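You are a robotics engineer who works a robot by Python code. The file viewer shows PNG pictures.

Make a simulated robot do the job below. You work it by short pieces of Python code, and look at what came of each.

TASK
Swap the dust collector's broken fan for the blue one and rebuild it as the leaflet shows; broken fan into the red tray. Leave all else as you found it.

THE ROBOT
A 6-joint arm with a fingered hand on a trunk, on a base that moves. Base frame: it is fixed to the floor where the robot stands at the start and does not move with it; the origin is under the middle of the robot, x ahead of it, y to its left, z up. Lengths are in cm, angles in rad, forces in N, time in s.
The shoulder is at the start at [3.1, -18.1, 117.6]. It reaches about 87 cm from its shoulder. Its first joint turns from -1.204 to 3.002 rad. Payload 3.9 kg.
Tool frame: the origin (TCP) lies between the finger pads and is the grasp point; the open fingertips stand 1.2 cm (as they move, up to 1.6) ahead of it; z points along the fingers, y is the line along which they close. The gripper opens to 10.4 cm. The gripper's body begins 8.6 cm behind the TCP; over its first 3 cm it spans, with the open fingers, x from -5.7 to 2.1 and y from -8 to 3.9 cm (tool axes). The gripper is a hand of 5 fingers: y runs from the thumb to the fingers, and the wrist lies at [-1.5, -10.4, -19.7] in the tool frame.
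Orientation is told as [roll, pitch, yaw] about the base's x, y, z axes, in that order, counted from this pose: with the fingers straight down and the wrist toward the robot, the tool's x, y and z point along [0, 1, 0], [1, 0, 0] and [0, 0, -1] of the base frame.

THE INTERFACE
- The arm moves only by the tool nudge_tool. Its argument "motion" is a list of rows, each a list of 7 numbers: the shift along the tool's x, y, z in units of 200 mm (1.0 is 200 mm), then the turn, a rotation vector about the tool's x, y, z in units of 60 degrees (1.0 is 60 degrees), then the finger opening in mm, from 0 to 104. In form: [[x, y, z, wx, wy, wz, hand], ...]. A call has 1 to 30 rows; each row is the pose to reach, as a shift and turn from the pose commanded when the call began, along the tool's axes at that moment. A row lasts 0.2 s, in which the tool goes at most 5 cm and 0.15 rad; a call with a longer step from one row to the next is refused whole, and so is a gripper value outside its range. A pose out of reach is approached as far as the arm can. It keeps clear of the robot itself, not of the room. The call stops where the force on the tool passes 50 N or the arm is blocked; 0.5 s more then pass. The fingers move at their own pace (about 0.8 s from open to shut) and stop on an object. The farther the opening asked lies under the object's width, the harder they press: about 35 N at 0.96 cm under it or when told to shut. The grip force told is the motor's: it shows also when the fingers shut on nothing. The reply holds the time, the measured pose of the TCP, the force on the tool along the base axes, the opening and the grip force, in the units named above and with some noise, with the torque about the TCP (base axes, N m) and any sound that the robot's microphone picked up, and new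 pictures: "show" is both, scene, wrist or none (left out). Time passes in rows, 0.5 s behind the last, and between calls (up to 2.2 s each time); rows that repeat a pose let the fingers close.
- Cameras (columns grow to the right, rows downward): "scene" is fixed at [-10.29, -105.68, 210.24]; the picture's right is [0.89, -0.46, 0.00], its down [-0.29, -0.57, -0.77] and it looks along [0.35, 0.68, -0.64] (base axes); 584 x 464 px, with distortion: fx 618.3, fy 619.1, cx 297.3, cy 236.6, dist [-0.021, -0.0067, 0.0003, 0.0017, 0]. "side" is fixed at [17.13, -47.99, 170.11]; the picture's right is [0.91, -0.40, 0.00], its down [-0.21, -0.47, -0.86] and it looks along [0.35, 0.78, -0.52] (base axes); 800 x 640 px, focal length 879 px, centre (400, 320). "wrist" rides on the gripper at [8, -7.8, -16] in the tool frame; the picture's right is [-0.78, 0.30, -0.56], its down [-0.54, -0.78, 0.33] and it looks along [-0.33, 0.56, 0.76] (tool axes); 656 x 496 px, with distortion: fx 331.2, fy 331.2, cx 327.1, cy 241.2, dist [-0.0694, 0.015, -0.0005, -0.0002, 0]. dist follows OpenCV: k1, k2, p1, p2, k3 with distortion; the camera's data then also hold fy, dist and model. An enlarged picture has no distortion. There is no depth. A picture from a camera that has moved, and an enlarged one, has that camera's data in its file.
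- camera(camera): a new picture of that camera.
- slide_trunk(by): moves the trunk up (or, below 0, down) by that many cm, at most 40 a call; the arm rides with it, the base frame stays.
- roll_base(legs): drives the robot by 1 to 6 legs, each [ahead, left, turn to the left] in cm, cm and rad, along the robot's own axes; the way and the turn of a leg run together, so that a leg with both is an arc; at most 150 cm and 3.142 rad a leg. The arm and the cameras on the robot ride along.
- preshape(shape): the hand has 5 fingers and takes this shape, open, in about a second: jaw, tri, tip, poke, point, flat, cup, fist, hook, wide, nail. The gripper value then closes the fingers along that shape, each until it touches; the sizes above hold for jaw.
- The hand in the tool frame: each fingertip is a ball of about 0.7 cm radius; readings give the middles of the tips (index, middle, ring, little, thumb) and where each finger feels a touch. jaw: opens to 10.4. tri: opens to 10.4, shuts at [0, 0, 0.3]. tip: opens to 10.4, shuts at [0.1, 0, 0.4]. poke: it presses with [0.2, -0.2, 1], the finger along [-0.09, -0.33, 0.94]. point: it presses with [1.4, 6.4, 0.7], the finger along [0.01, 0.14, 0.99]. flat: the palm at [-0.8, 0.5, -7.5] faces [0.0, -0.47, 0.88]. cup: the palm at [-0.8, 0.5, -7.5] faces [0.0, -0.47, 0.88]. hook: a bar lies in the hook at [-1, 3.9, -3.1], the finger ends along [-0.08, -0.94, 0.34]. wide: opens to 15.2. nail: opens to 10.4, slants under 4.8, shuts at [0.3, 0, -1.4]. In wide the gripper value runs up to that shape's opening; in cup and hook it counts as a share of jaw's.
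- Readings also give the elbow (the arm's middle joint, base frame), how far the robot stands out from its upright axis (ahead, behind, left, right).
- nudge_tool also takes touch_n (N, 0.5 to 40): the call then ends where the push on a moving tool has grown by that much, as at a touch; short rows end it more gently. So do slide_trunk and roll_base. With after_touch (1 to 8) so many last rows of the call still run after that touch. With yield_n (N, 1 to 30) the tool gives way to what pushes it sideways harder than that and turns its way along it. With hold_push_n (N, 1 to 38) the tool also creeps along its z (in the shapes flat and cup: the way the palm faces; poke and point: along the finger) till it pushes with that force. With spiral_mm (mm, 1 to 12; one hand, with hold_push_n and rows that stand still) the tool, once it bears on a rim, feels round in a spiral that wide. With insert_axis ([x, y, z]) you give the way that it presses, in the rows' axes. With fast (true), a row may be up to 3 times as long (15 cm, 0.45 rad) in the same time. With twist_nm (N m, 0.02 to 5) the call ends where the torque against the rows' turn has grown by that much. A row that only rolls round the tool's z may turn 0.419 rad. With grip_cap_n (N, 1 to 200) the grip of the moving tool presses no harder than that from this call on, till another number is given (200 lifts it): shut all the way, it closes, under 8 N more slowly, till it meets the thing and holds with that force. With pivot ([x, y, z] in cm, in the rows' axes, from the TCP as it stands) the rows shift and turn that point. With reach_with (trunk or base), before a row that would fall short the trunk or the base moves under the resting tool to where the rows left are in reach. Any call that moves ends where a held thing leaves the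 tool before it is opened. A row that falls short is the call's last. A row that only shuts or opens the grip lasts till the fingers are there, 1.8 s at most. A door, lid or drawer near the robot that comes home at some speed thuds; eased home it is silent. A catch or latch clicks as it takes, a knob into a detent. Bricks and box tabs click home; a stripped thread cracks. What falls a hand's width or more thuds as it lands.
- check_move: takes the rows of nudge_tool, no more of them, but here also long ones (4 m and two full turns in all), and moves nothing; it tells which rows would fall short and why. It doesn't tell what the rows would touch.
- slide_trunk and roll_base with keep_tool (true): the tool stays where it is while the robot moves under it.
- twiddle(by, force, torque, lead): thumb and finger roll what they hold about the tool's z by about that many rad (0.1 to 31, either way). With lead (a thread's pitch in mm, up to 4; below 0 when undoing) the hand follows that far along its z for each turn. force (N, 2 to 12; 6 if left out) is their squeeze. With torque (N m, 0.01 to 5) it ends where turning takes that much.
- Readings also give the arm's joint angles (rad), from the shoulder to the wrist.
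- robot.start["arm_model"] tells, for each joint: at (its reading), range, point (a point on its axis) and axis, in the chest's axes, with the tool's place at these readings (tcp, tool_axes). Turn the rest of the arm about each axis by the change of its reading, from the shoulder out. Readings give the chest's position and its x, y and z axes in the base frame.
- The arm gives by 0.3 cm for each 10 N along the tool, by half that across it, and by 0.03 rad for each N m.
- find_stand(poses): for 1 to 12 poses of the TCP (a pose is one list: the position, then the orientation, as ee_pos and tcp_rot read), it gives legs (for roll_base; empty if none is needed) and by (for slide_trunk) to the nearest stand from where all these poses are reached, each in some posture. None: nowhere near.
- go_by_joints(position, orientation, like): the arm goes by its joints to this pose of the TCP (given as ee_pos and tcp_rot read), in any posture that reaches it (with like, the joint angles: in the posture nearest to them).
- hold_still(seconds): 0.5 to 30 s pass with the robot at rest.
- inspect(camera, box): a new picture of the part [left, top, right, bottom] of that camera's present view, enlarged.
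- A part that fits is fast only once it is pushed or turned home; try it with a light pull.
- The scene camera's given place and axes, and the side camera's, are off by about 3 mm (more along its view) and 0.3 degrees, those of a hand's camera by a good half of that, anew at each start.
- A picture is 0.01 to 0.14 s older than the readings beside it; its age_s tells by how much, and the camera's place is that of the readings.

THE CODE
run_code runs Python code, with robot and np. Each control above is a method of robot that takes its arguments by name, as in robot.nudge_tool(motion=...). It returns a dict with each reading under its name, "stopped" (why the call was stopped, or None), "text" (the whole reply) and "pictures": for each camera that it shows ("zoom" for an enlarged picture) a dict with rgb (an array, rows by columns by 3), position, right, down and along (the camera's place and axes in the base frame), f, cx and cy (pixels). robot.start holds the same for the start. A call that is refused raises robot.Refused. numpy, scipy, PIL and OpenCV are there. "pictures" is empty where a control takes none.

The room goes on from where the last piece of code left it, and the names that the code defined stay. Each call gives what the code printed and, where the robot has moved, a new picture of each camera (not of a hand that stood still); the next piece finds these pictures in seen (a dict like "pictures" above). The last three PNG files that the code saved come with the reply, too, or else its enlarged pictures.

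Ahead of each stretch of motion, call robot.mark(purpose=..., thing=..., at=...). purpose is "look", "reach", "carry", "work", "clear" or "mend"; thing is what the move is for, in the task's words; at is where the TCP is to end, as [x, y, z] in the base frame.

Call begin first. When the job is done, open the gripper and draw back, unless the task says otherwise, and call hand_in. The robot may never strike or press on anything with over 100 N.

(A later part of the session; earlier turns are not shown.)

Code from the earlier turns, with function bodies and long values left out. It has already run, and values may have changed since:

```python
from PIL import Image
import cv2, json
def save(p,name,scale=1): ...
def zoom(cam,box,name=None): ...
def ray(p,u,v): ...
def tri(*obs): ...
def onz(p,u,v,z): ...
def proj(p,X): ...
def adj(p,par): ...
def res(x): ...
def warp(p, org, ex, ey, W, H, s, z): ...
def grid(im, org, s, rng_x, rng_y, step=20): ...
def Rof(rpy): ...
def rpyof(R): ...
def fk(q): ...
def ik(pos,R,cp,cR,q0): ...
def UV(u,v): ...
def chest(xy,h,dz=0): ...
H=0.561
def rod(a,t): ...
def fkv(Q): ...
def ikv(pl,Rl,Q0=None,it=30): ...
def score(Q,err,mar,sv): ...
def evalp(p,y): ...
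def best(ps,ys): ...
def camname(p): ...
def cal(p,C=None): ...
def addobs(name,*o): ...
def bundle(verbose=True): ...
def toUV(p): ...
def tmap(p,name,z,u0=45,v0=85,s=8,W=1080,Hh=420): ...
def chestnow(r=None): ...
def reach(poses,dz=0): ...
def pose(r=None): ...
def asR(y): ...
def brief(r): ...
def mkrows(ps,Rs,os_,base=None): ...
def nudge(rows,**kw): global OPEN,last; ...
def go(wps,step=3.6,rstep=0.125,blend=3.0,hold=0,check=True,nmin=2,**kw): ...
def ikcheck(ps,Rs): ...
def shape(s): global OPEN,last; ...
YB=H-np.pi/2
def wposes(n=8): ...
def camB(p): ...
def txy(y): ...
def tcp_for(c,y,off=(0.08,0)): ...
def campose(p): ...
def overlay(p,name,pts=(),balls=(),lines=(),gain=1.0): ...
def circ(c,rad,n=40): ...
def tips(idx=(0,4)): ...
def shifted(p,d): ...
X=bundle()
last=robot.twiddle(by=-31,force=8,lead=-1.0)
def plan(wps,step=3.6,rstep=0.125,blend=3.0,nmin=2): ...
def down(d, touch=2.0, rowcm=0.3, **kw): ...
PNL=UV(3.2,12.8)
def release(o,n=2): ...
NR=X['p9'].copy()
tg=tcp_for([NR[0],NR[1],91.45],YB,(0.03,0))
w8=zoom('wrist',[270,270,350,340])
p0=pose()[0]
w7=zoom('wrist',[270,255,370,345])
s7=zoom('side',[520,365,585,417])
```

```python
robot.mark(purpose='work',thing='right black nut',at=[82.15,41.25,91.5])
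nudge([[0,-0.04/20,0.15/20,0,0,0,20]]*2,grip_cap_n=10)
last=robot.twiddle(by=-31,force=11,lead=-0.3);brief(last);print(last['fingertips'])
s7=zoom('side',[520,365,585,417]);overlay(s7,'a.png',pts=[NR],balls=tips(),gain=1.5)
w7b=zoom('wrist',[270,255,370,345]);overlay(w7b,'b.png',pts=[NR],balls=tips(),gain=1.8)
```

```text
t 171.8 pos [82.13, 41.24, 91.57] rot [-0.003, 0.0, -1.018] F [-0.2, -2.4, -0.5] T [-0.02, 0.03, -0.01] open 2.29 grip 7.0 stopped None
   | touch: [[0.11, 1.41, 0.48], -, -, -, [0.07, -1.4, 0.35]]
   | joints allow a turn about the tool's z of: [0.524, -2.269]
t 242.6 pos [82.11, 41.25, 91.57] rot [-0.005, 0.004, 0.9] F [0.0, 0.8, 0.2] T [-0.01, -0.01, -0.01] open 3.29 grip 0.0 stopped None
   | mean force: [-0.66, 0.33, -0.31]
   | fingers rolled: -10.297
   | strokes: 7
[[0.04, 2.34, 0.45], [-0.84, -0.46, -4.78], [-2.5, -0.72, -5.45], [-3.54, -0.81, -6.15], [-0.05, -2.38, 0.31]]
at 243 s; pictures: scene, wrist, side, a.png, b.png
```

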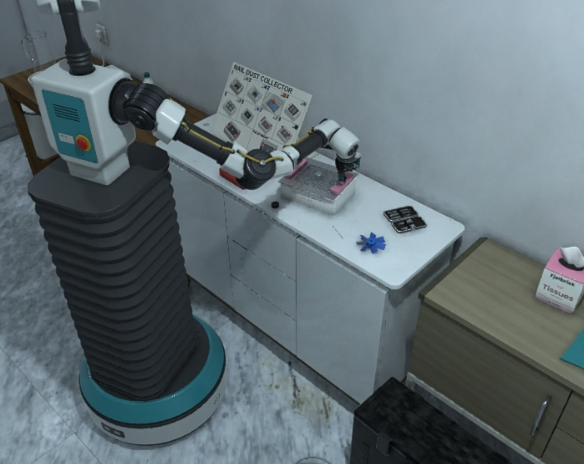

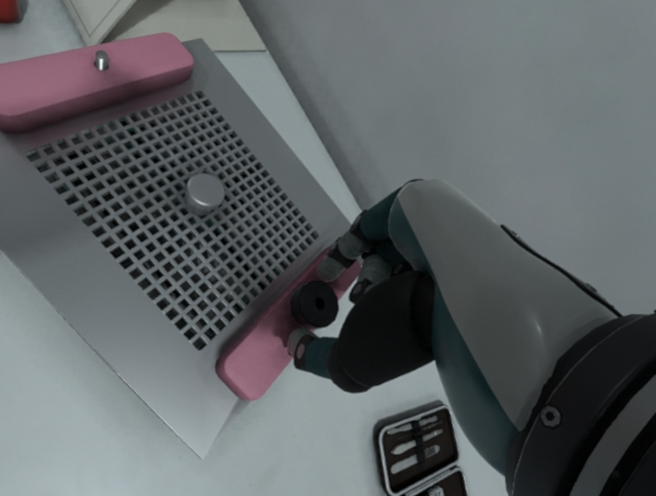

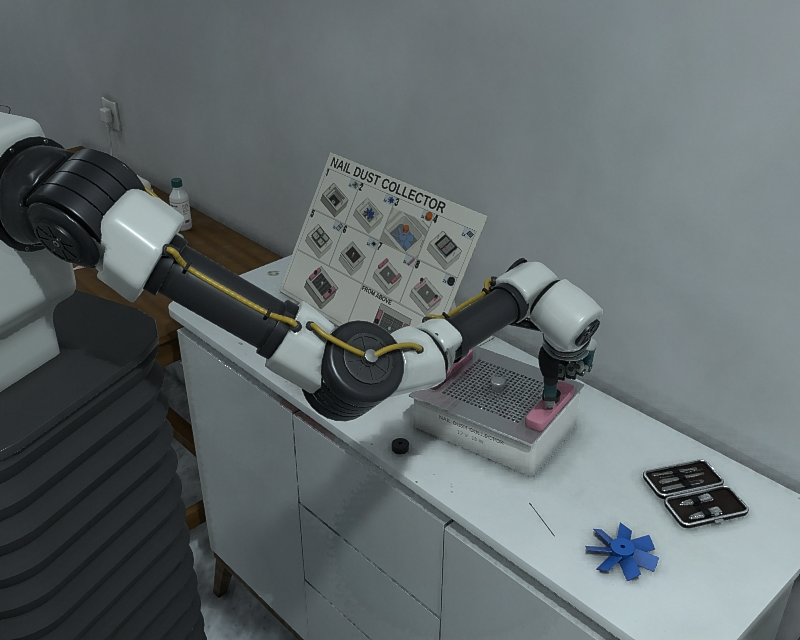

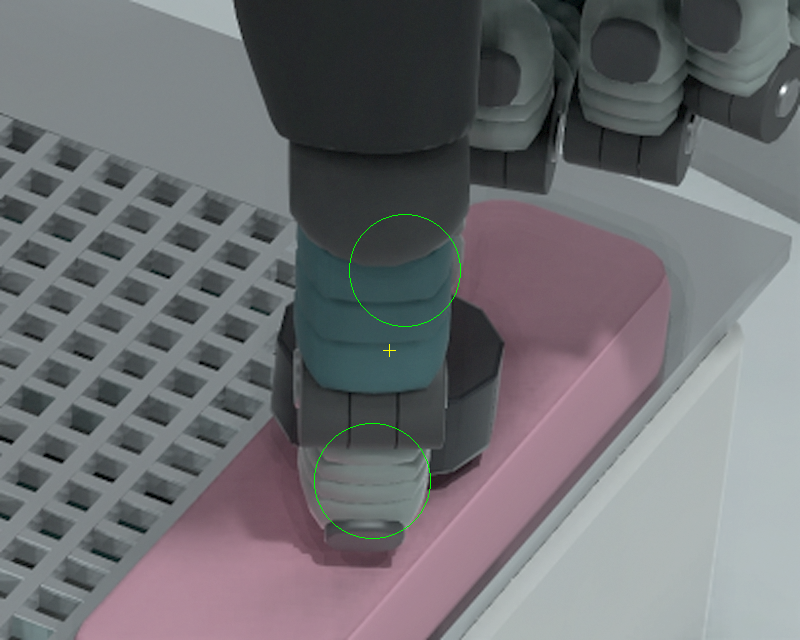

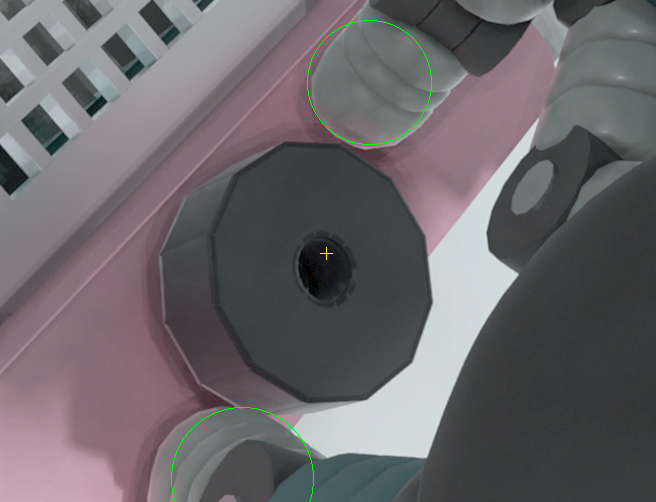

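```python
robot.mark(purpose='work',thing='right black nut',at=[82.15,41.25,91.8])
last=robot.twiddle(by=-31,force=11,lead=-0.5);brief(last);print(last['fingertips'])
s7=zoom('side',[520,365,585,417]);overlay(s7,'a.png',pts=[NR],balls=tips(),gain=1.5)
w7c=zoom('wrist',[270,255,370,345]);overlay(w7c,'b.png',pts=[NR],balls=tips(),gain=1.8)
```

```text
t 308.8 pos [82.26, 41.4, 91.6] rot [0.008, -0.001, 0.902] F [0.2, 0.2, 0.2] T [-0.02, -0.04, -0.01] open 3.19 grip 0.0 stopped None
   | mean force: [-0.56, 0.23, -0.13]
   | fingers rolled: -8.378
   | strokes: 6
[[-0.05, 2.28, 0.37], [-0.9, -0.38, -4.75], [-2.48, -0.67, -5.58], [-3.54, -0.81, -6.15], [-0.05, -2.38, 0.31]]
at 309 s; pictures: scene, wrist, side, a.png, b.png
```

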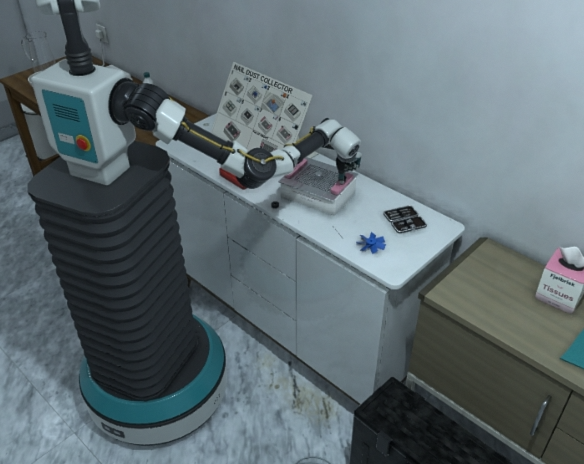

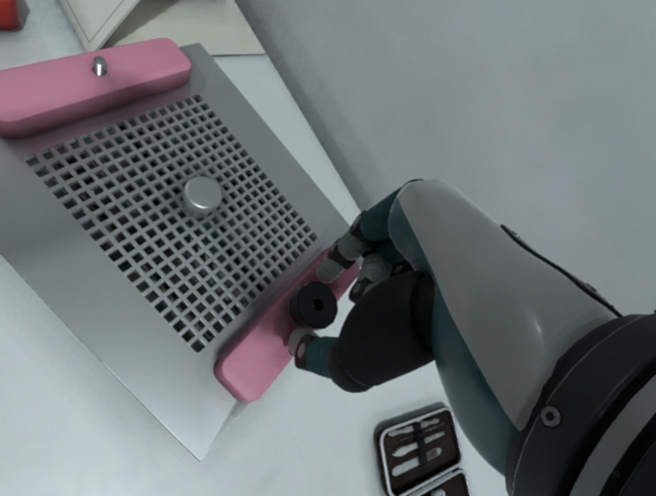

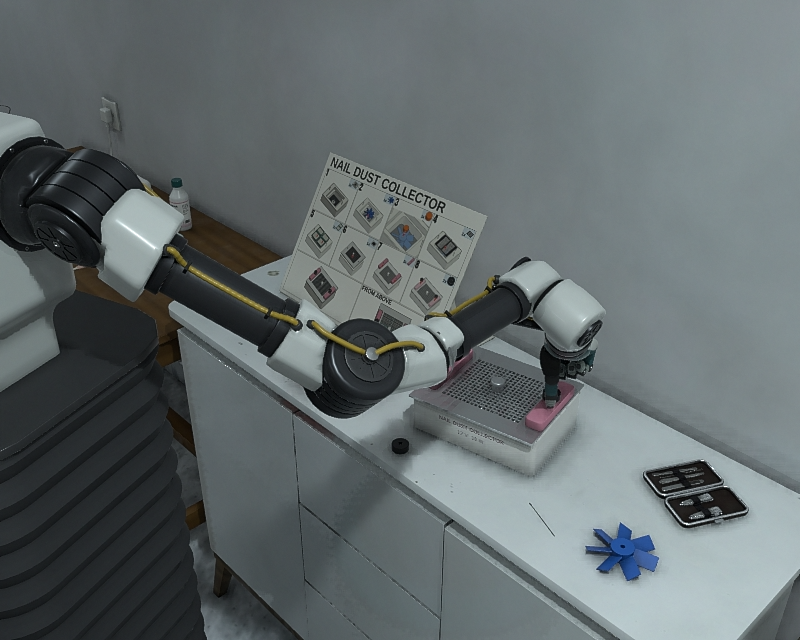

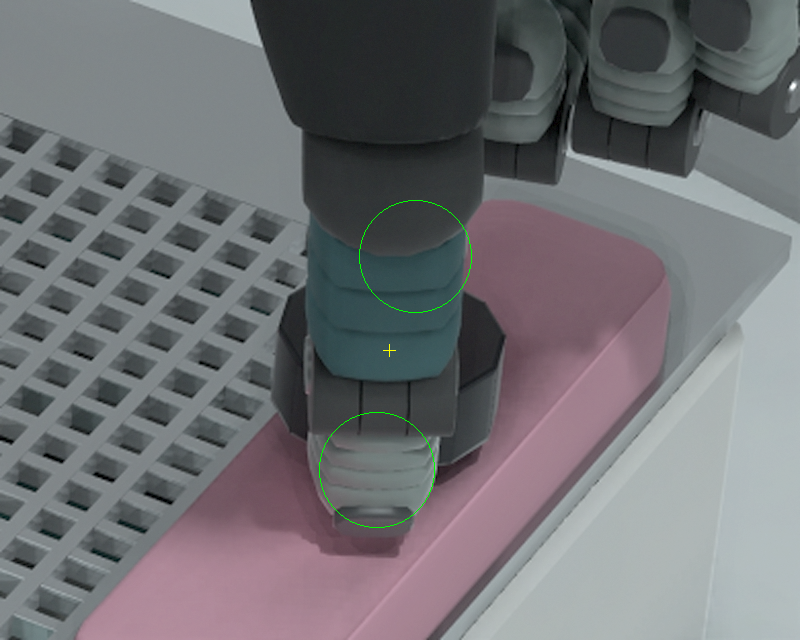

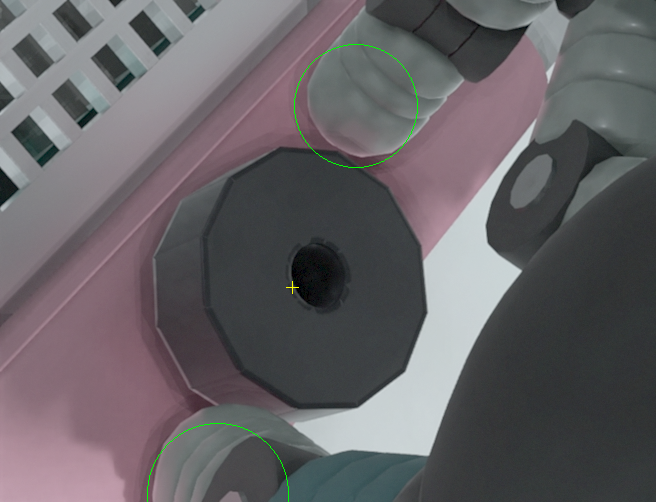

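```python
robot.mark(purpose='work',thing='right black nut',at=[82.15,41.25,92.3])
last=robot.twiddle(by=-31,force=11,lead=-0.6);brief(last);print(last['fingertips'])
s7=zoom('side',[520,365,585,417]);overlay(s7,'a.png',pts=[NR],balls=tips(),gain=1.5)
w7c=zoom('wrist',[270,255,370,345]);overlay(w7c,'b.png',pts=[NR],balls=tips(),gain=1.8)
```

```text
t 373.7 pos [82.29, 41.17, 92.31] rot [0.018, -0.007, 0.895] F [0.6, -0.4, -0.4] T [0.02, 0.03, -0.01] open 2.37 grip 11.2 stopped it has come off its thread and is still held
   | touch: [[0.18, 1.39, 0.37], -, -, -, [0.03, -1.26, 0.33]]
   | fingers rolled: -8.378
   | strokes: 6
   | stopped: it has come off its thread and is still held
[[0.17, 1.74, 0.42], [-0.94, -0.17, -5.91], [-2.5, -0.44, -6.57], [-3.65, -0.5, -7.08], [0.03, -1.76, 0.38]]
at 374 s; pictures: scene, wrist, side, a.png, b.png
```

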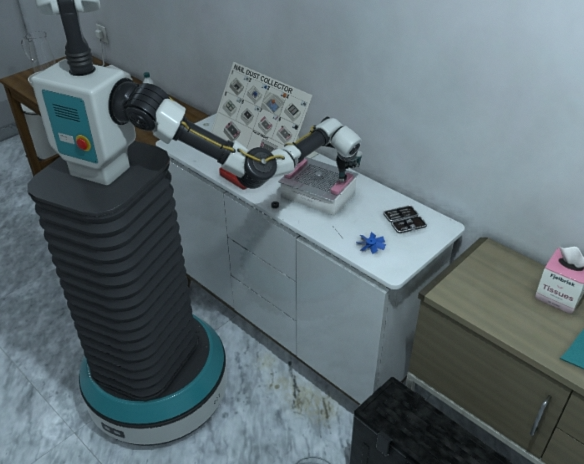

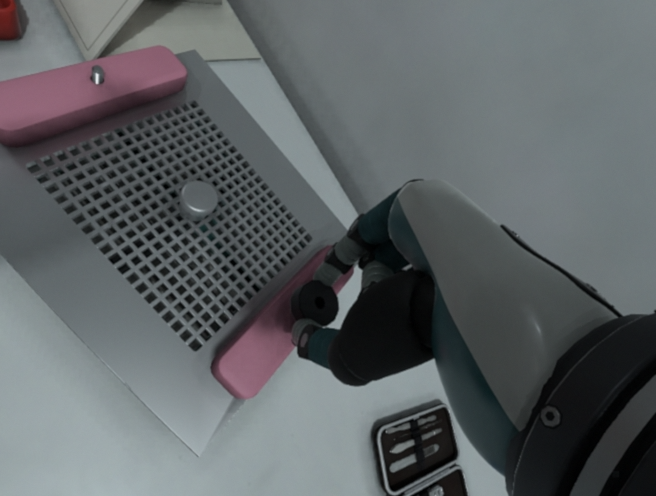

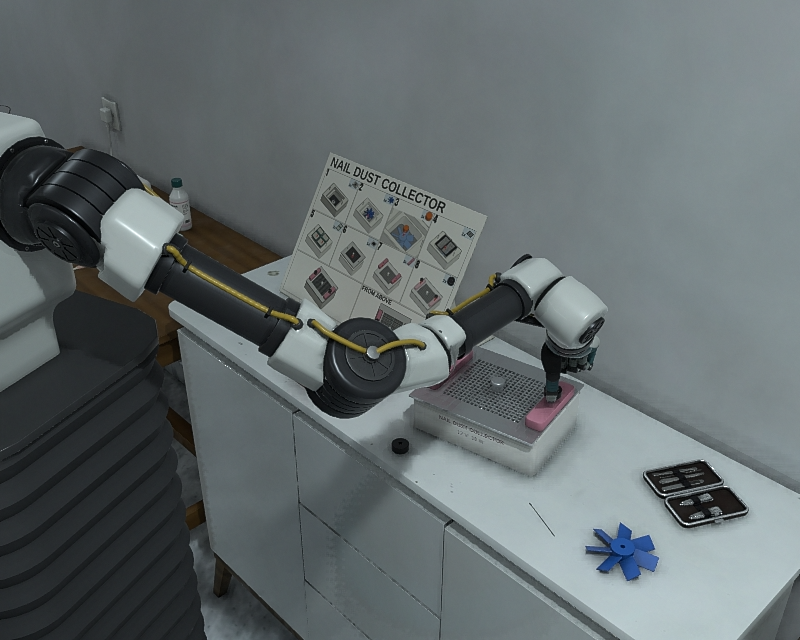

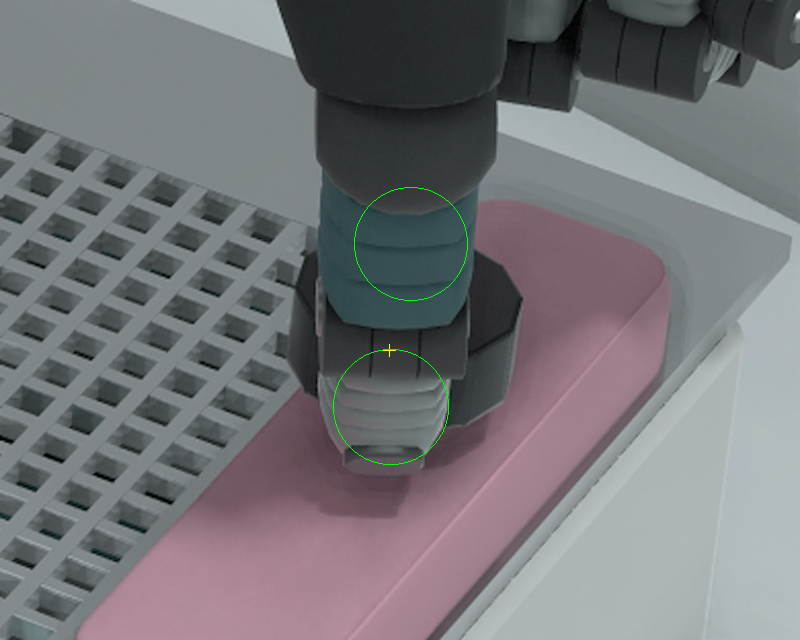

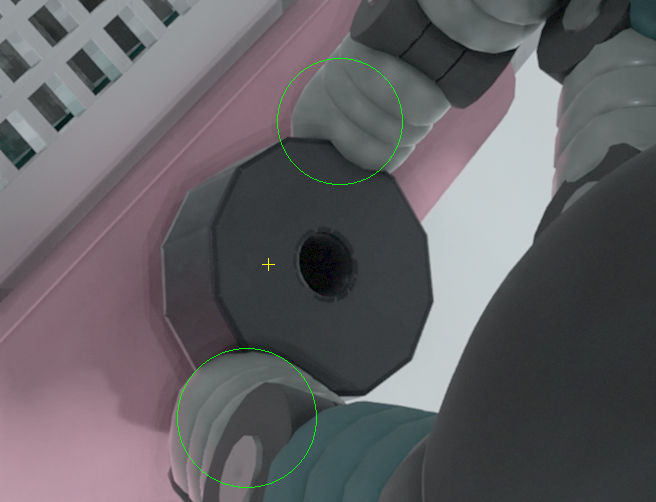

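```python
PNR=UV(3.0,-11.5);OPEN=0.
robot.mark(purpose='carry',thing='right black nut',at=[*PNR,82.4])
p0=pose()[0]
go([(p0+[0,0,2.0],None,None),([*UV(4.5,-10.5),93.0],-0.7,None),([*PNR,87],-1.1,None),([*PNR,83.6],None,None)],step=3.2,rstep=0.135,blend=2.5,grip_cap_n=10)
down(2.0,touch=2.0,rowcm=0.25)
sB=zoom('side',[465,495,535,551],'a.png')
```

```text
reach scores [ 0.312  0.324  0.31   0.269  0.198  0.07  -0.16  -0.342 -0.619 -0.653 -0.702 -0.795 -0.645 -0.256  0.142  0.288  0.373  0.399]
Traceback (most recent call last):
  File "code39", line 5, in <module>
    go([(p0+[0,0,2.0],None,None),([*UV(4.5,-10.5),93.0],-0.7,None),([*PNR,87],-1.1,None),([*PNR,83.6],None,None)],step=3.2,rstep=0.135,blend=2.5,grip_cap_n=10)
    ~~^^^^^^^^^^^^^^^^^^^^^^^^^^^^^^^^^^^^^^^^^^^^^^^^^^^^^^^^^^^^^^^^^^^^^^^^^^^^^^^^^^^^^^^^^^^^^^^^^^^^^^^^^^^^^^^^^^^^^^^^^^^^^^^^^^^^^^^^^^^^^^^^^^^^^^^^^
  File "code19", line 43, in go
    if sc.min()<0.02: print('reach scores',sc);raise RuntimeError('reach')
                                               ^^^^^^^^^^^^^^^^^^^^^^^^^^^
RuntimeError: reach
at 374 s; pictures: none, as the robot has not moved
```

```python
np.set_printoptions(precision=2,suppress=True,linewidth=170)
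ys=np.array([-1.4,-1.24,-1.01,-0.7,-0.3,0,0.33,0.56,0.9])
print('%-20s'%'',ys)
for u,v,zz in[(4.5,-10.5,93),(4.5,-10.5,88),(3,-11.5,83),(12,-10,93),(12,-10,88),(18,-10,93),(18,-10,88),(18,-10,83),(4.5,2,93),(4.5,2,88),(4.5,2,84),(11,-23,83),(11,-23,88),(11,-23,93),(3.2,13,88),(3.2,18,83),(3.2,18,93),(7,24,93),(7,24,83),(16,-4,93)]:
    print('%-20s'%((u,v,zz),),reach([[*UV(u,v),zz,y] for y in ys])[0])
s,Q,P=reach([[*UV(4.5,-10.5),93,-0.7]]);print(Q,P[0])
print(last['chest position'],last['joint angles'])
```

```text
[-1.4  -1.24 -1.01 -0.7  -0.3   0.    0.33  0.56  0.9 ]
(4.5, -10.5, 93)     [ 0.15  0.2  -0.02 -0.69 -2.05 -3.36 -2.47 -1.91 -0.35]
(4.5, -10.5, 88)     [ 0.24  0.33  0.29  0.16 -0.48 -0.45 -0.32 -0.29 -0.72]
(3, -11.5, 83)       [0.37 0.42 0.41 0.36 0.23 0.12 0.05 0.04 0.18]
(12, -10, 93)        [ 0.2   0.27  0.38  0.31  0.1  -0.32 -0.55 -0.07  0.15]
(12, -10, 88)        [0.34 0.4  0.44 0.43 0.35 0.27 0.21 0.23 0.25]
(18, -10, 93)        [0.3  0.36 0.41 0.43 0.39 0.33 0.29 0.27 0.22]
(18, -10, 88)        [0.21 0.3  0.38 0.44 0.44 0.39 0.33 0.29 0.16]
(18, -10, 83)        [-0.35  0.14  0.29  0.4   0.43  0.37  0.29  0.23 -0.22]
(4.5, 2, 93)         [-0.41 -0.14  0.08  0.29  0.01 -0.61 -1.71 -1.44 -1.27]
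(4.5, 2, 88)         [ 0.02  0.1   0.22  0.41  0.33  0.2  -0.04 -0.09 -0.03]
(4.5, 2, 84)         [0.14 0.21 0.34 0.52 0.47 0.4  0.3  0.24 0.21]
(11, -23, 83)        [-0.04  0.16  0.26  0.31  0.27  0.21  0.08 -0.52 -1.17]
(11, -23, 88)        [ 0.21  0.27  0.31  0.31  0.25  0.2   0.19  0.08 -0.84]
(11, -23, 93)        [ 0.26  0.27  0.26  0.19 -0.05 -0.14  0.11  0.14 -0.35]
(3.2, 13, 88)        [-0.15  0.04  0.16  0.32  0.52  0.46  0.39  0.35  0.3 ]
(3.2, 18, 83)        [0.09 0.17 0.3  0.41 0.47 0.56 0.57 0.55 0.52]
(3.2, 18, 93)        [-0.53 -0.23  0.05  0.2   0.36  0.36  0.3   0.29  0.27]
(7, 24, 93)          [-0.34 -0.06  0.1   0.26  0.31  0.39  0.46  0.43  0.43]
(7, 24, 83)          [0.13 0.21 0.29 0.29 0.33 0.39 0.49 0.57 0.59]
(16, -4, 93)         [0.21 0.26 0.35 0.47 0.41 0.34 0.28 0.27 0.28]
[[-0.78  1.55  1.92  0.64 -1.11  2.15]] [[ 17.06  49.09 132.01]
 [ 21.42  43.65 132.  ]
 [ 37.64  17.89 118.67]
 [ 44.62  23.72 114.16]
 [ 60.42  37.89 110.7 ]
 [ 62.49  35.93 106.  ]]
[7.31, 55.02, 131.93] [0.347, 0.918, 0.0, 1.157, 1.218, -1.105, -0.616]
at 374 s; pictures: none, as the robot has not moved
```

```python
robot.mark(purpose='carry',thing='right black nut',at=[*PNR,82.4])
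p0=pose()[0]
go([(p0+[0,0,1.8],None,None),([*UV(15,-11),92.5],-0.4,None),([*UV(7,-12),86.5],-1.0,None),([*PNR,83.6],-1.05,None)],step=3.2,rstep=0.135,blend=3,grip_cap_n=10)
down(2.0,touch=2.0,rowcm=0.25)
sB=zoom('side',[465,495,535,551],'a.png')
```

```text
t 378.2 pos [68.42, 26.72, 83.67] rot [0.001, 0.006, -1.044] F [0.4, 0.6, 0.2] T [0.0, 0.01, 0.0] open 2.38 grip 10.5 stopped None
   | touch: [[-0.02, 1.44, 0.24], -, -, -, [0.05, -1.3, 0.29]]
   | joints allow a turn about the tool's z of: [1.745, -1.222]
t 380.2 pos [68.45, 26.75, 82.42] rot [0.002, 0.005, -1.046] F [-0.7, 0.0, 0.7] T [-0.02, -0.01, 0.04] open 2.39 grip 10.1 stopped stopped in row 7: the force on the tool changed by as much as was asked; the commanded pose now lies on the row's line, as far along as the tool got
   | touch: [[-0.02, 1.41, 0.29], -, -, -, [0.07, -1.32, 0.25]]
   | joints allow a turn about the tool's z of: [1.571, -1.396]
   | stopped in row 7: the force on the tool changed by as much as was asked; the commanded pose now lies on the row's line, as far along as the tool got
at 380 s; pictures: scene, wrist, side, a.png
```

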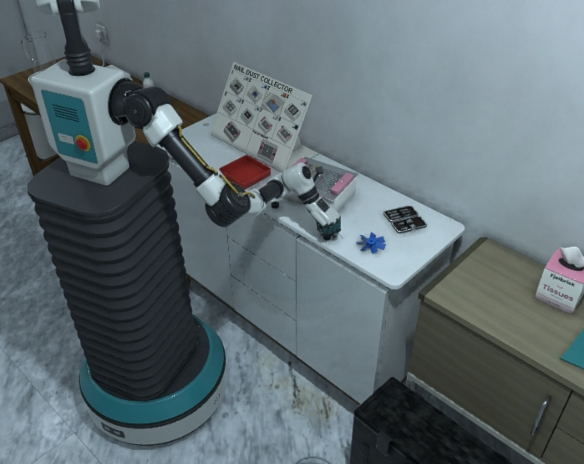

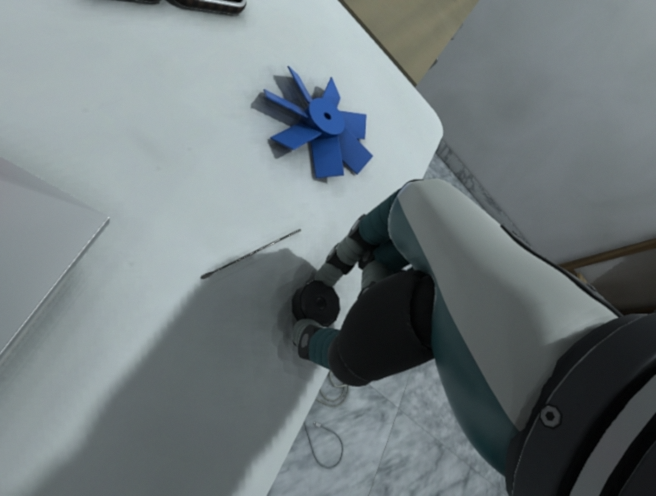

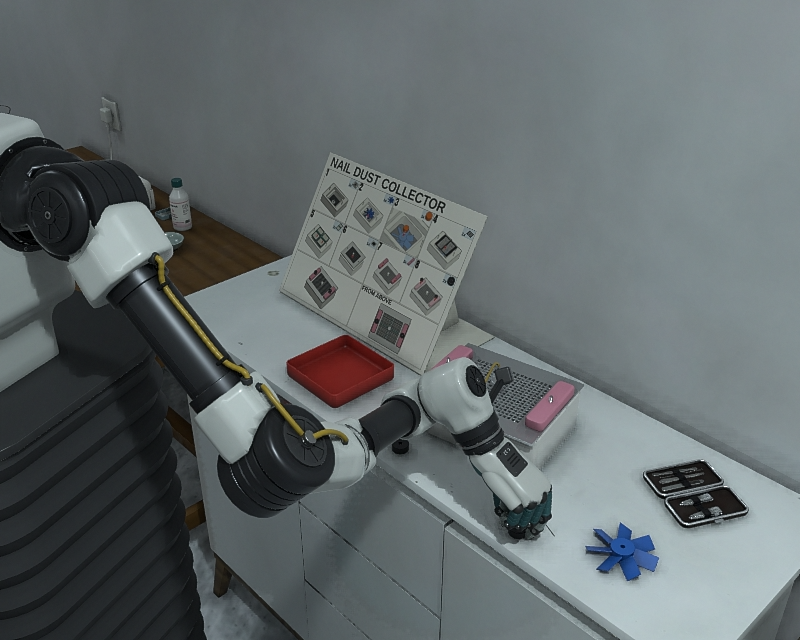

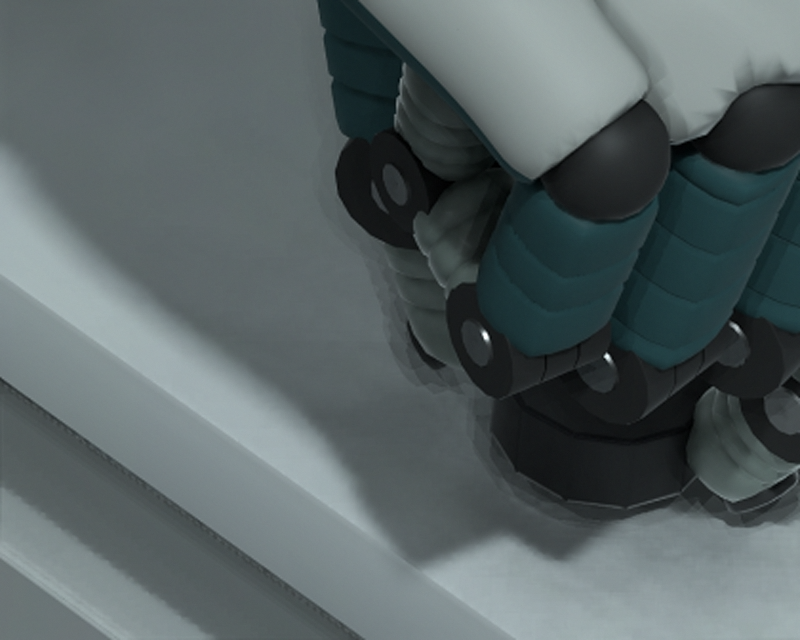

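```python
wfan=zoom('wrist',[240,55,400,190],'c.png')
robot.mark(purpose='clear',thing='right black nut',at=[*PNR,86])
p0,Rc=pose();nudge(mkrows([p0+[0,0,0.1]],[Rc],[42]))
w9=zoom('wrist',[270,262,360,340]);overlay(w9,'b.png',gain=1.8)
robot.mark(purpose='reach',thing='right pink bar',at=[NR[0],NR[1],89.8])
p0=pose()[0]
go([(p0+[0,0,3],None,None),([*UV(11,-11),91.5],YB,None),([NR[0],NR[1],95],YB,60)],blend=3)
shape('tri')
def topview(p,c,z,half=9,s=40,yaw=H,name=None,gain=1.5,marks=(),ticks=True):
    a,b=txy(yaw);a=a[:2];b=b[:2];W=int(2*half*s)
    im=warp(cal(p),np.array(c[:2])+half*a+half*b,-a,-b,W,W,s,z)
    im=(255*(im/255.)**(1/gain)).astype(np.uint8)
    if ticks:
        for i in range(-int(half),int(half)+1):
            for j in range(-int(half),int(half)+1): cv2.circle(im,(int(round((half+i)*s)),int(round((half+j)*s))),3 if i==j==0 else 1,(255,255,0),-1)
    for m in marks:
        d=np.array(m[:2])-c[:2];cv2.drawMarker(im,(int(round((half-d@a)*s)),int(round((half-d@b)*s))),(0,255,0),0,12)
    if name: Image.fromarray(im).save(name)
    return im
w10=zoom('wrist',[170,220,390,400]);topview(w10,NR,90.3,half=8,s=45,name='a.png')
```

```text
t 381.5 pos [68.33, 26.75, 82.46] rot [0.002, 0.005, -1.046] F [0.1, 0.0, -1.0] T [-0.01, 0.0, 0.02] open 4.37 grip 0.1 stopped None
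   | joints allow a turn about the tool's z of: [1.571, -1.396]
t 384.5 pos [82.17, 41.1, 95.14] rot [0.002, -0.005, -1.016] F [-0.5, 0.1, 0.2] T [0.02, 0.01, -0.03] open 5.69 grip 0.1 stopped None
   | joints allow a turn about the tool's z of: [0.698, -2.443]
t 385.4 pos [82.19, 41.09, 95.15] rot [0.002, -0.005, -1.016] F [-0.3, 0.6, -0.4] T [-0.01, 0.01, -0.03] open 9.4 grip 0.1 stopped None
[[0.82, 5.9, 0.26], [-0.86, 5.35, 0.44], [-2.46, -0.69, -5.48], [-3.64, -0.77, -6.22], [-0.01, -5.86, 0.17]]
at 386 s; pictures: scene, wrist, side, c.png, b.png, a.png
```

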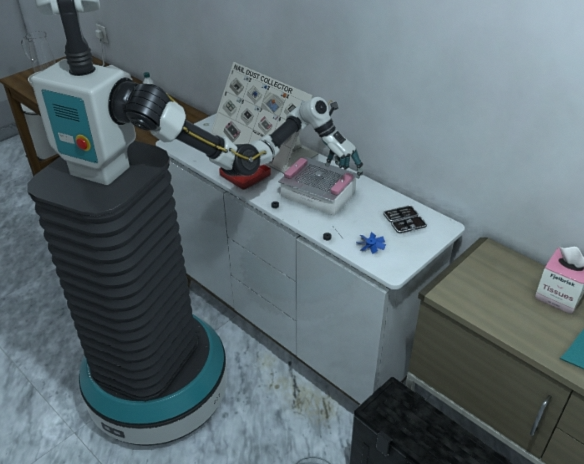

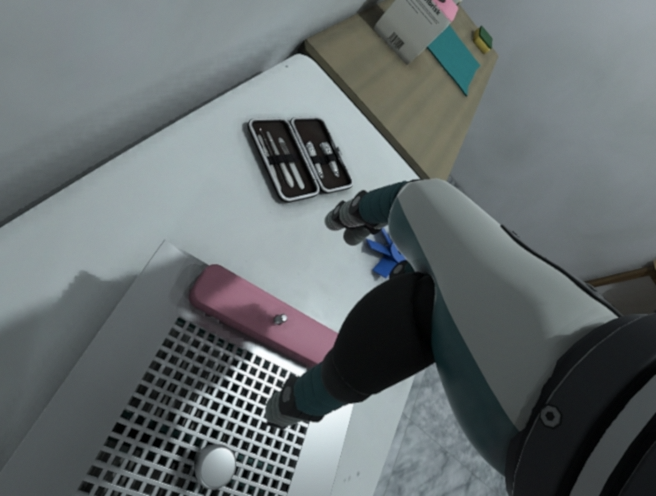

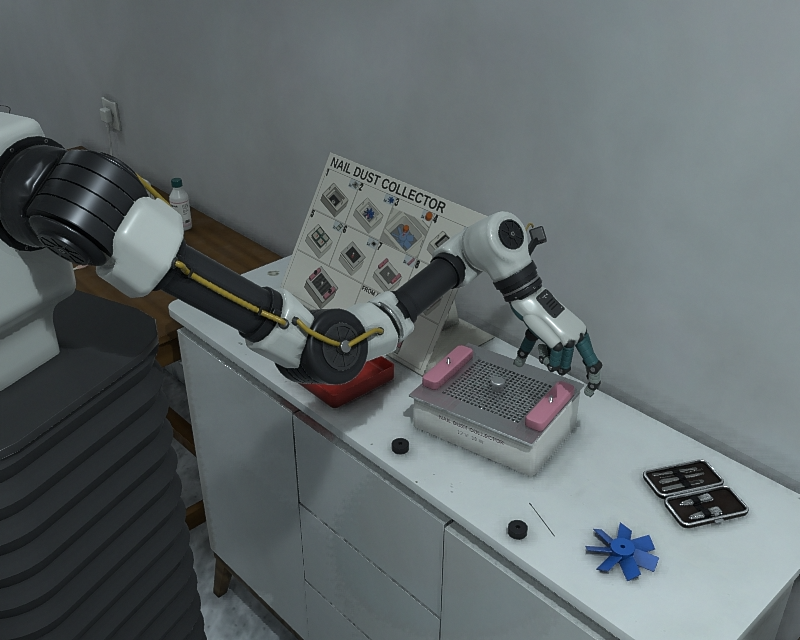

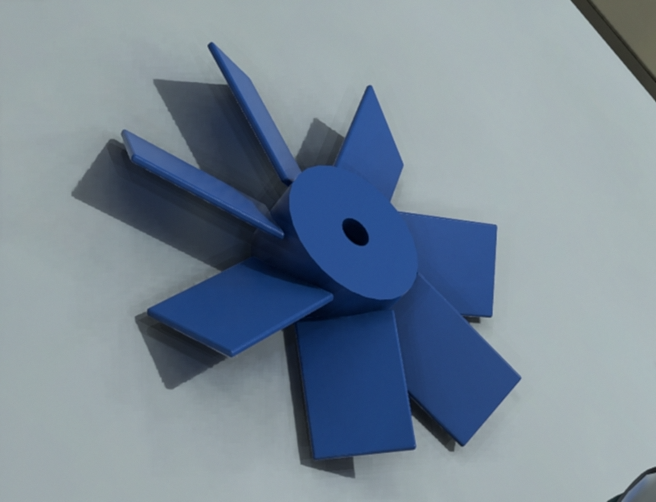

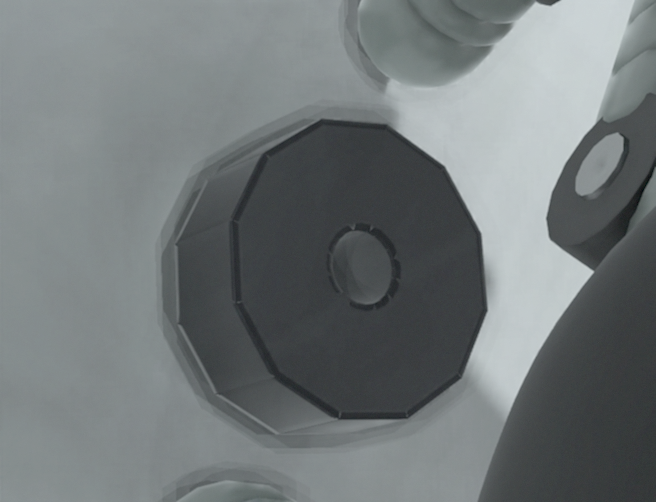

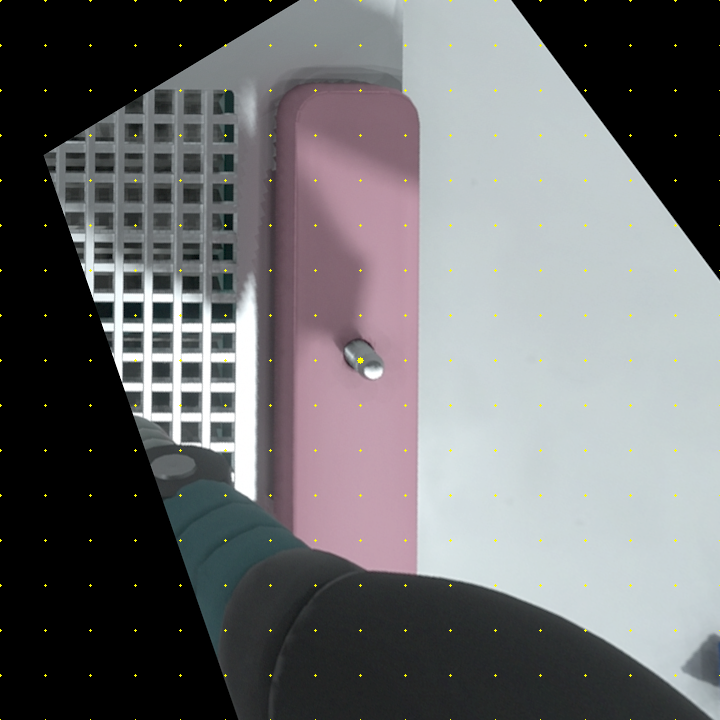

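```python
tg=np.array([NR[0]+0.03,NR[1]+0.04,89.9])
robot.mark(purpose='reach',thing='right pink bar',at=tg.tolist())
go([([tg[0],tg[1],92.5],YB,52),(tg,YB,44)],step=1.6,hold=1)
print(last['fingertips'])
nudge([[0,0,0,0,0,0,15]]*2,grip_cap_n=10);print(last['fingertips'])
GR={}
GR['barR']=(pose(),campose(zoom('wrist',[0,0,50,50])))
w11=zoom('wrist',[200,220,390,380]);overlay(w11,'a.png',balls=tips((0,1,4)),gain=1.5)
s11=zoom('side',[515,360,595,440]);overlay(s11,'b.png',balls=tips((0,1,4)),gain=1.3)
print(GR)
```

```text
t 388.1 pos [82.21, 41.38, 89.64] rot [-0.004, 0.003, -1.006] F [-0.2, -0.2, 0.5] T [-0.01, 0.03, -0.02] open 4.46 grip 0.1 stopped None
   | joints allow a turn about the tool's z of: [0.524, -2.269]
[[0.8, 2.78, 0.45], [-0.85, 2.84, 0.38], [-2.52, -0.69, -5.6], [-3.64, -0.77, -6.22], [0.03, -3.12, 0.31]]
t 389.6 pos [82.18, 41.4, 89.7] rot [-0.004, 0.003, -1.006] F [1.5, -1.7, -0.2] T [-0.05, -0.04, 0.01] open 2.52 grip 10.1 stopped None
   | mean force: [0.61, -0.88, 0.11]
   | touch: [[0.77, 1.35, 0.42], [-0.94, 1.4, 0.33], -, -, [-0.03, -1.45, 0.31]]
   | joints allow a turn about the tool's z of: [0.524, -2.269]
[[0.77, 1.97, 0.45], [-0.89, 1.95, 0.37], [-2.46, -0.6, -6.17], [-3.52, -0.69, -6.77], [-0.03, -2.03, 0.27]]
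{'barR': ((array([82.18, 41.4 , 89.7 ]), array([[ 0.84,  0.54, -0.  ],
       [ 0.54, -0.84,  0.  ],
       [-0.  , -0.  , -1.  ]])), (array([82.07, 41.23, 89.78]), array([[ 0.85,  0.53, -0.01],
       [ 0.53, -0.85, -0.  ],
       [-0.01, -0.  , -1.  ]])))}
at 390 s; pictures: scene, wrist, side, a.png, b.png
```

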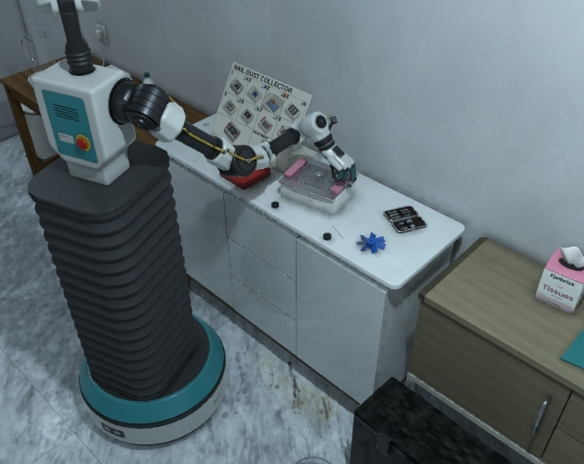

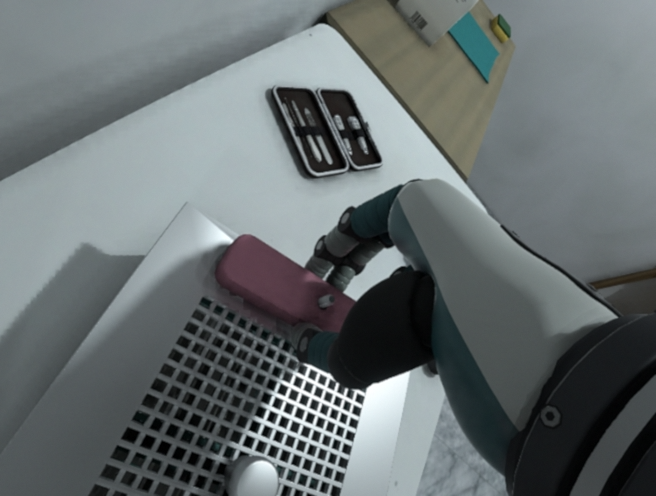

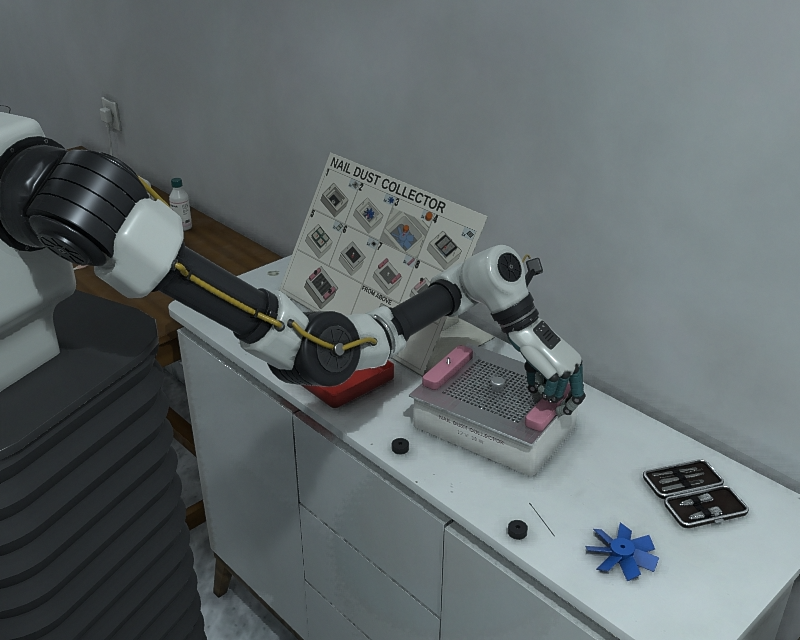

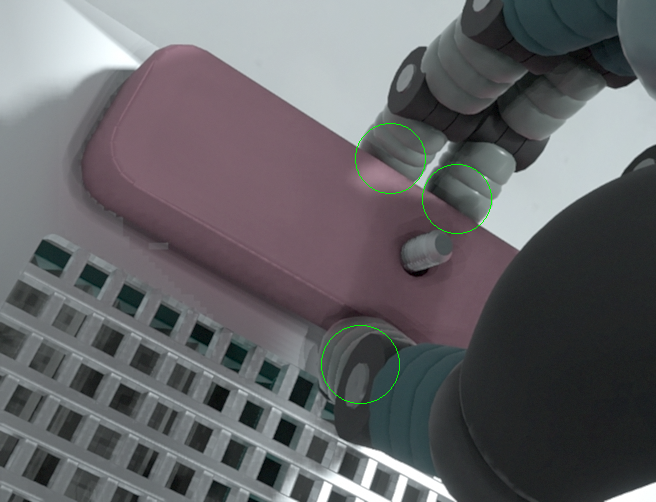

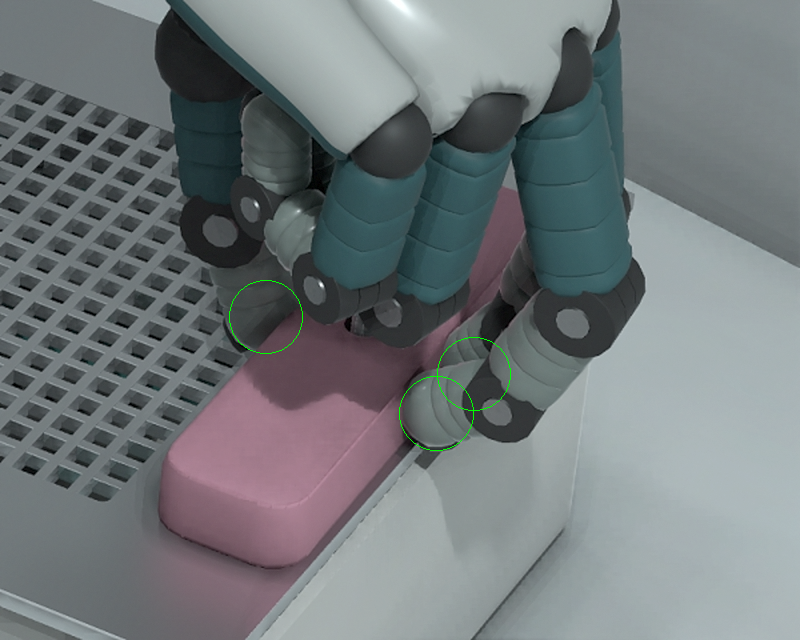

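```python
PBR=UV(18.5,-11.3)
robot.mark(purpose='carry',thing='right pink bar',at=[*PBR,82.5])
down(-3.4,touch=6,rowcm=0.5)
if last['stopped'] is None:
    w12=zoom('wrist',[200,220,390,380],'a.png')
    p0=pose()[0]
    go([(p0+[0,0,0.8],None,None),([*PBR,93.5],YB,None),([*PBR,83.6],None,None)],step=3.0,blend=2.5)
    down(2.0,touch=2.5,rowcm=0.25)
    s12=zoom('side',[540,420,660,516],'b.png')
```

```text
t 391.5 pos [82.28, 41.43, 93.09] rot [-0.004, 0.003, -1.006] F [1.0, -0.3, 0.1] T [0.01, -0.02, 0.03] open 2.52 grip 10.3 stopped None
   | touch: [[0.81, 1.39, 0.43], [-0.95, 1.36, 0.31], -, -, [0.04, -1.54, 0.28]]
   | joints allow a turn about the tool's z of: [0.524, -2.269]
t 393.6 pos [83.18, 31.86, 83.59] rot [-0.001, -0.002, -1.006] F [0.5, 0.2, -0.5] T [-0.02, -0.01, -0.03] open 2.52 grip 9.9 stopped None
   | touch: [[0.85, 1.38, 0.38], [-0.87, 1.42, 0.38], -, -, [0.06, -1.56, 0.27]]
   | joints allow a turn about the tool's z of: [0.175, -1.571]
t 395.5 pos [83.16, 31.7, 82.41] rot [-0.001, -0.002, -1.006] F [-0.6, 0.3, 0.0] T [-0.03, -0.02, 0.02] open 2.52 grip 10.1 stopped stopped in row 7: the force on the tool changed by as much as was asked; the commanded pose now lies on the row's line, as far along as the tool got
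   | touch: [[0.83, 1.39, 0.37], [-0.92, 1.34, 0.4], -, -, [-0.02, -1.51, 0.28]]
   | joints allow a turn about the tool's z of: [0.175, -1.571]
   | stopped in row 7: the force on the tool changed by as much as was asked; the commanded pose now lies on the row's line, as far along as the tool got
at 396 s; pictures: scene, wrist, side, a.png, b.png
```

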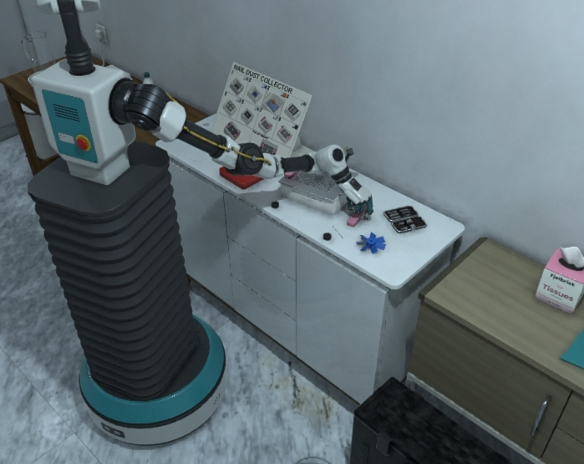

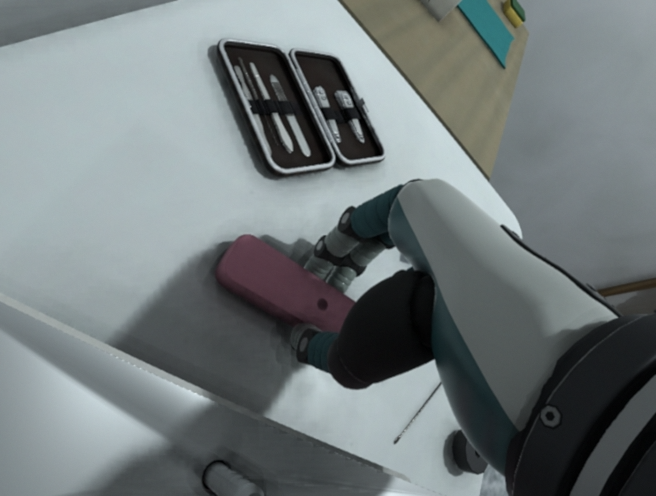

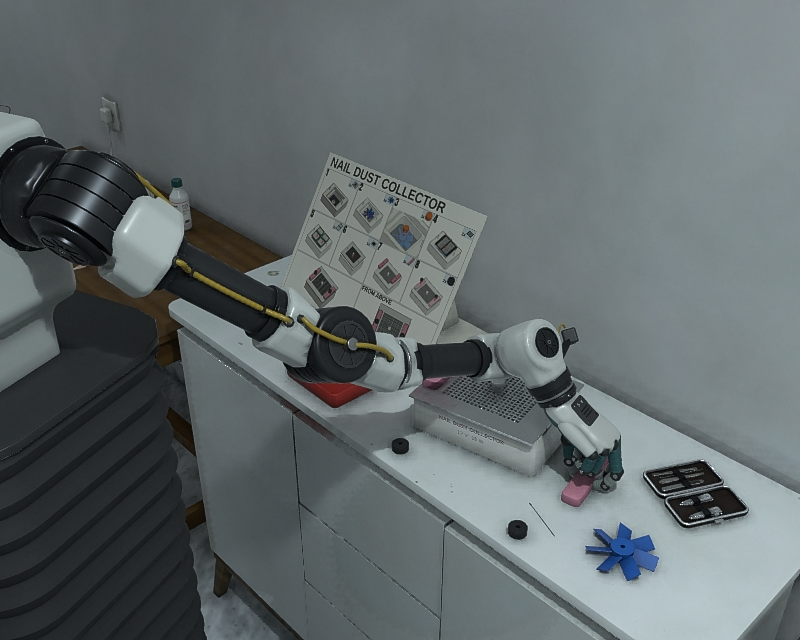

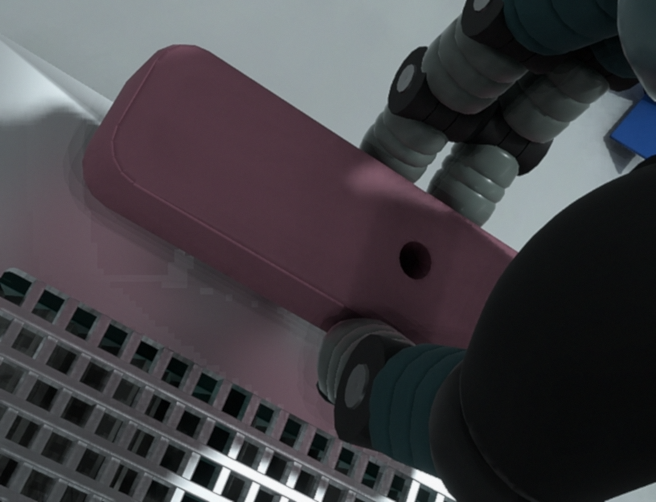

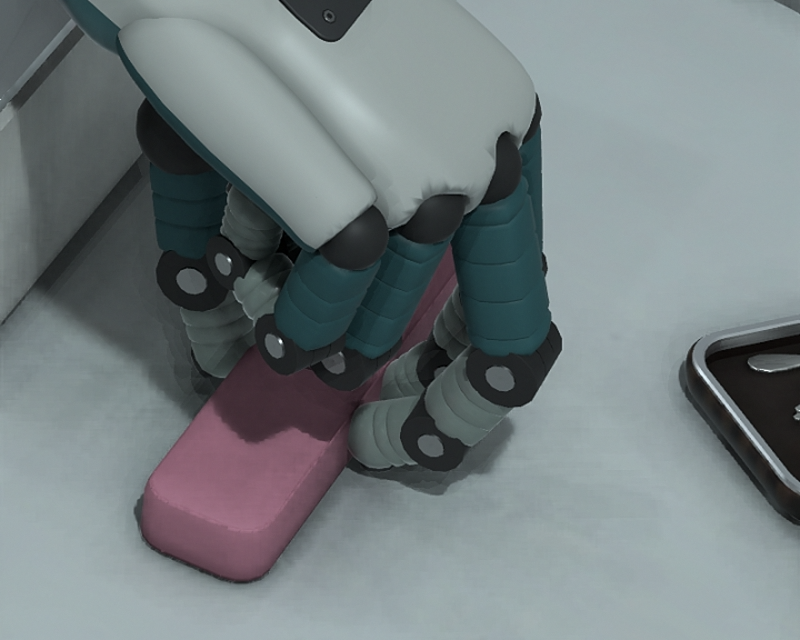

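```python
PL={'barR':pose()}
robot.mark(purpose='clear',thing='right pink bar',at=[*PBR,90])
p0,Rc=pose();nudge(mkrows([p0+[0,0,0.1]],[Rc],[44]))
NL=X['p8'].copy()
tg=np.array([NL[0],NL[1],89.8])
robot.mark(purpose='reach',thing='left pink bar',at=tg.tolist())
p0=pose()[0]
go([([p0[0],p0[1],94.5],None,None),([tg[0],tg[1],94.5],YB,48),([tg[0],tg[1],92.6],YB,48)],blend=3,hold=0)
w13=zoom('wrist',[170,220,390,400]);topview(w13,NL,90.2,half=8,s=45,name='a.png');print(campose(w13)[0])
```

```text
t 397.6 pos [83.23, 31.71, 82.4] rot [-0.003, -0.004, -1.006] F [0.1, 0.5, -0.3] T [-0.01, 0.01, 0.02] open 4.44 grip 0.1 stopped None
   | joints allow a turn about the tool's z of: [0.175, -1.571]
t 400.7 pos [72.36, 57.3, 93.08] rot [0.003, -0.002, -1.018] F [0.0, 0.1, 0.6] T [0.0, -0.02, 0.0] open 4.71 grip 0.2 stopped None
   | joints allow a turn about the tool's z of: [0.524, -3.665]
[72.27 57.15 93.19]
at 401 s; pictures: scene, wrist, side, a.png
```

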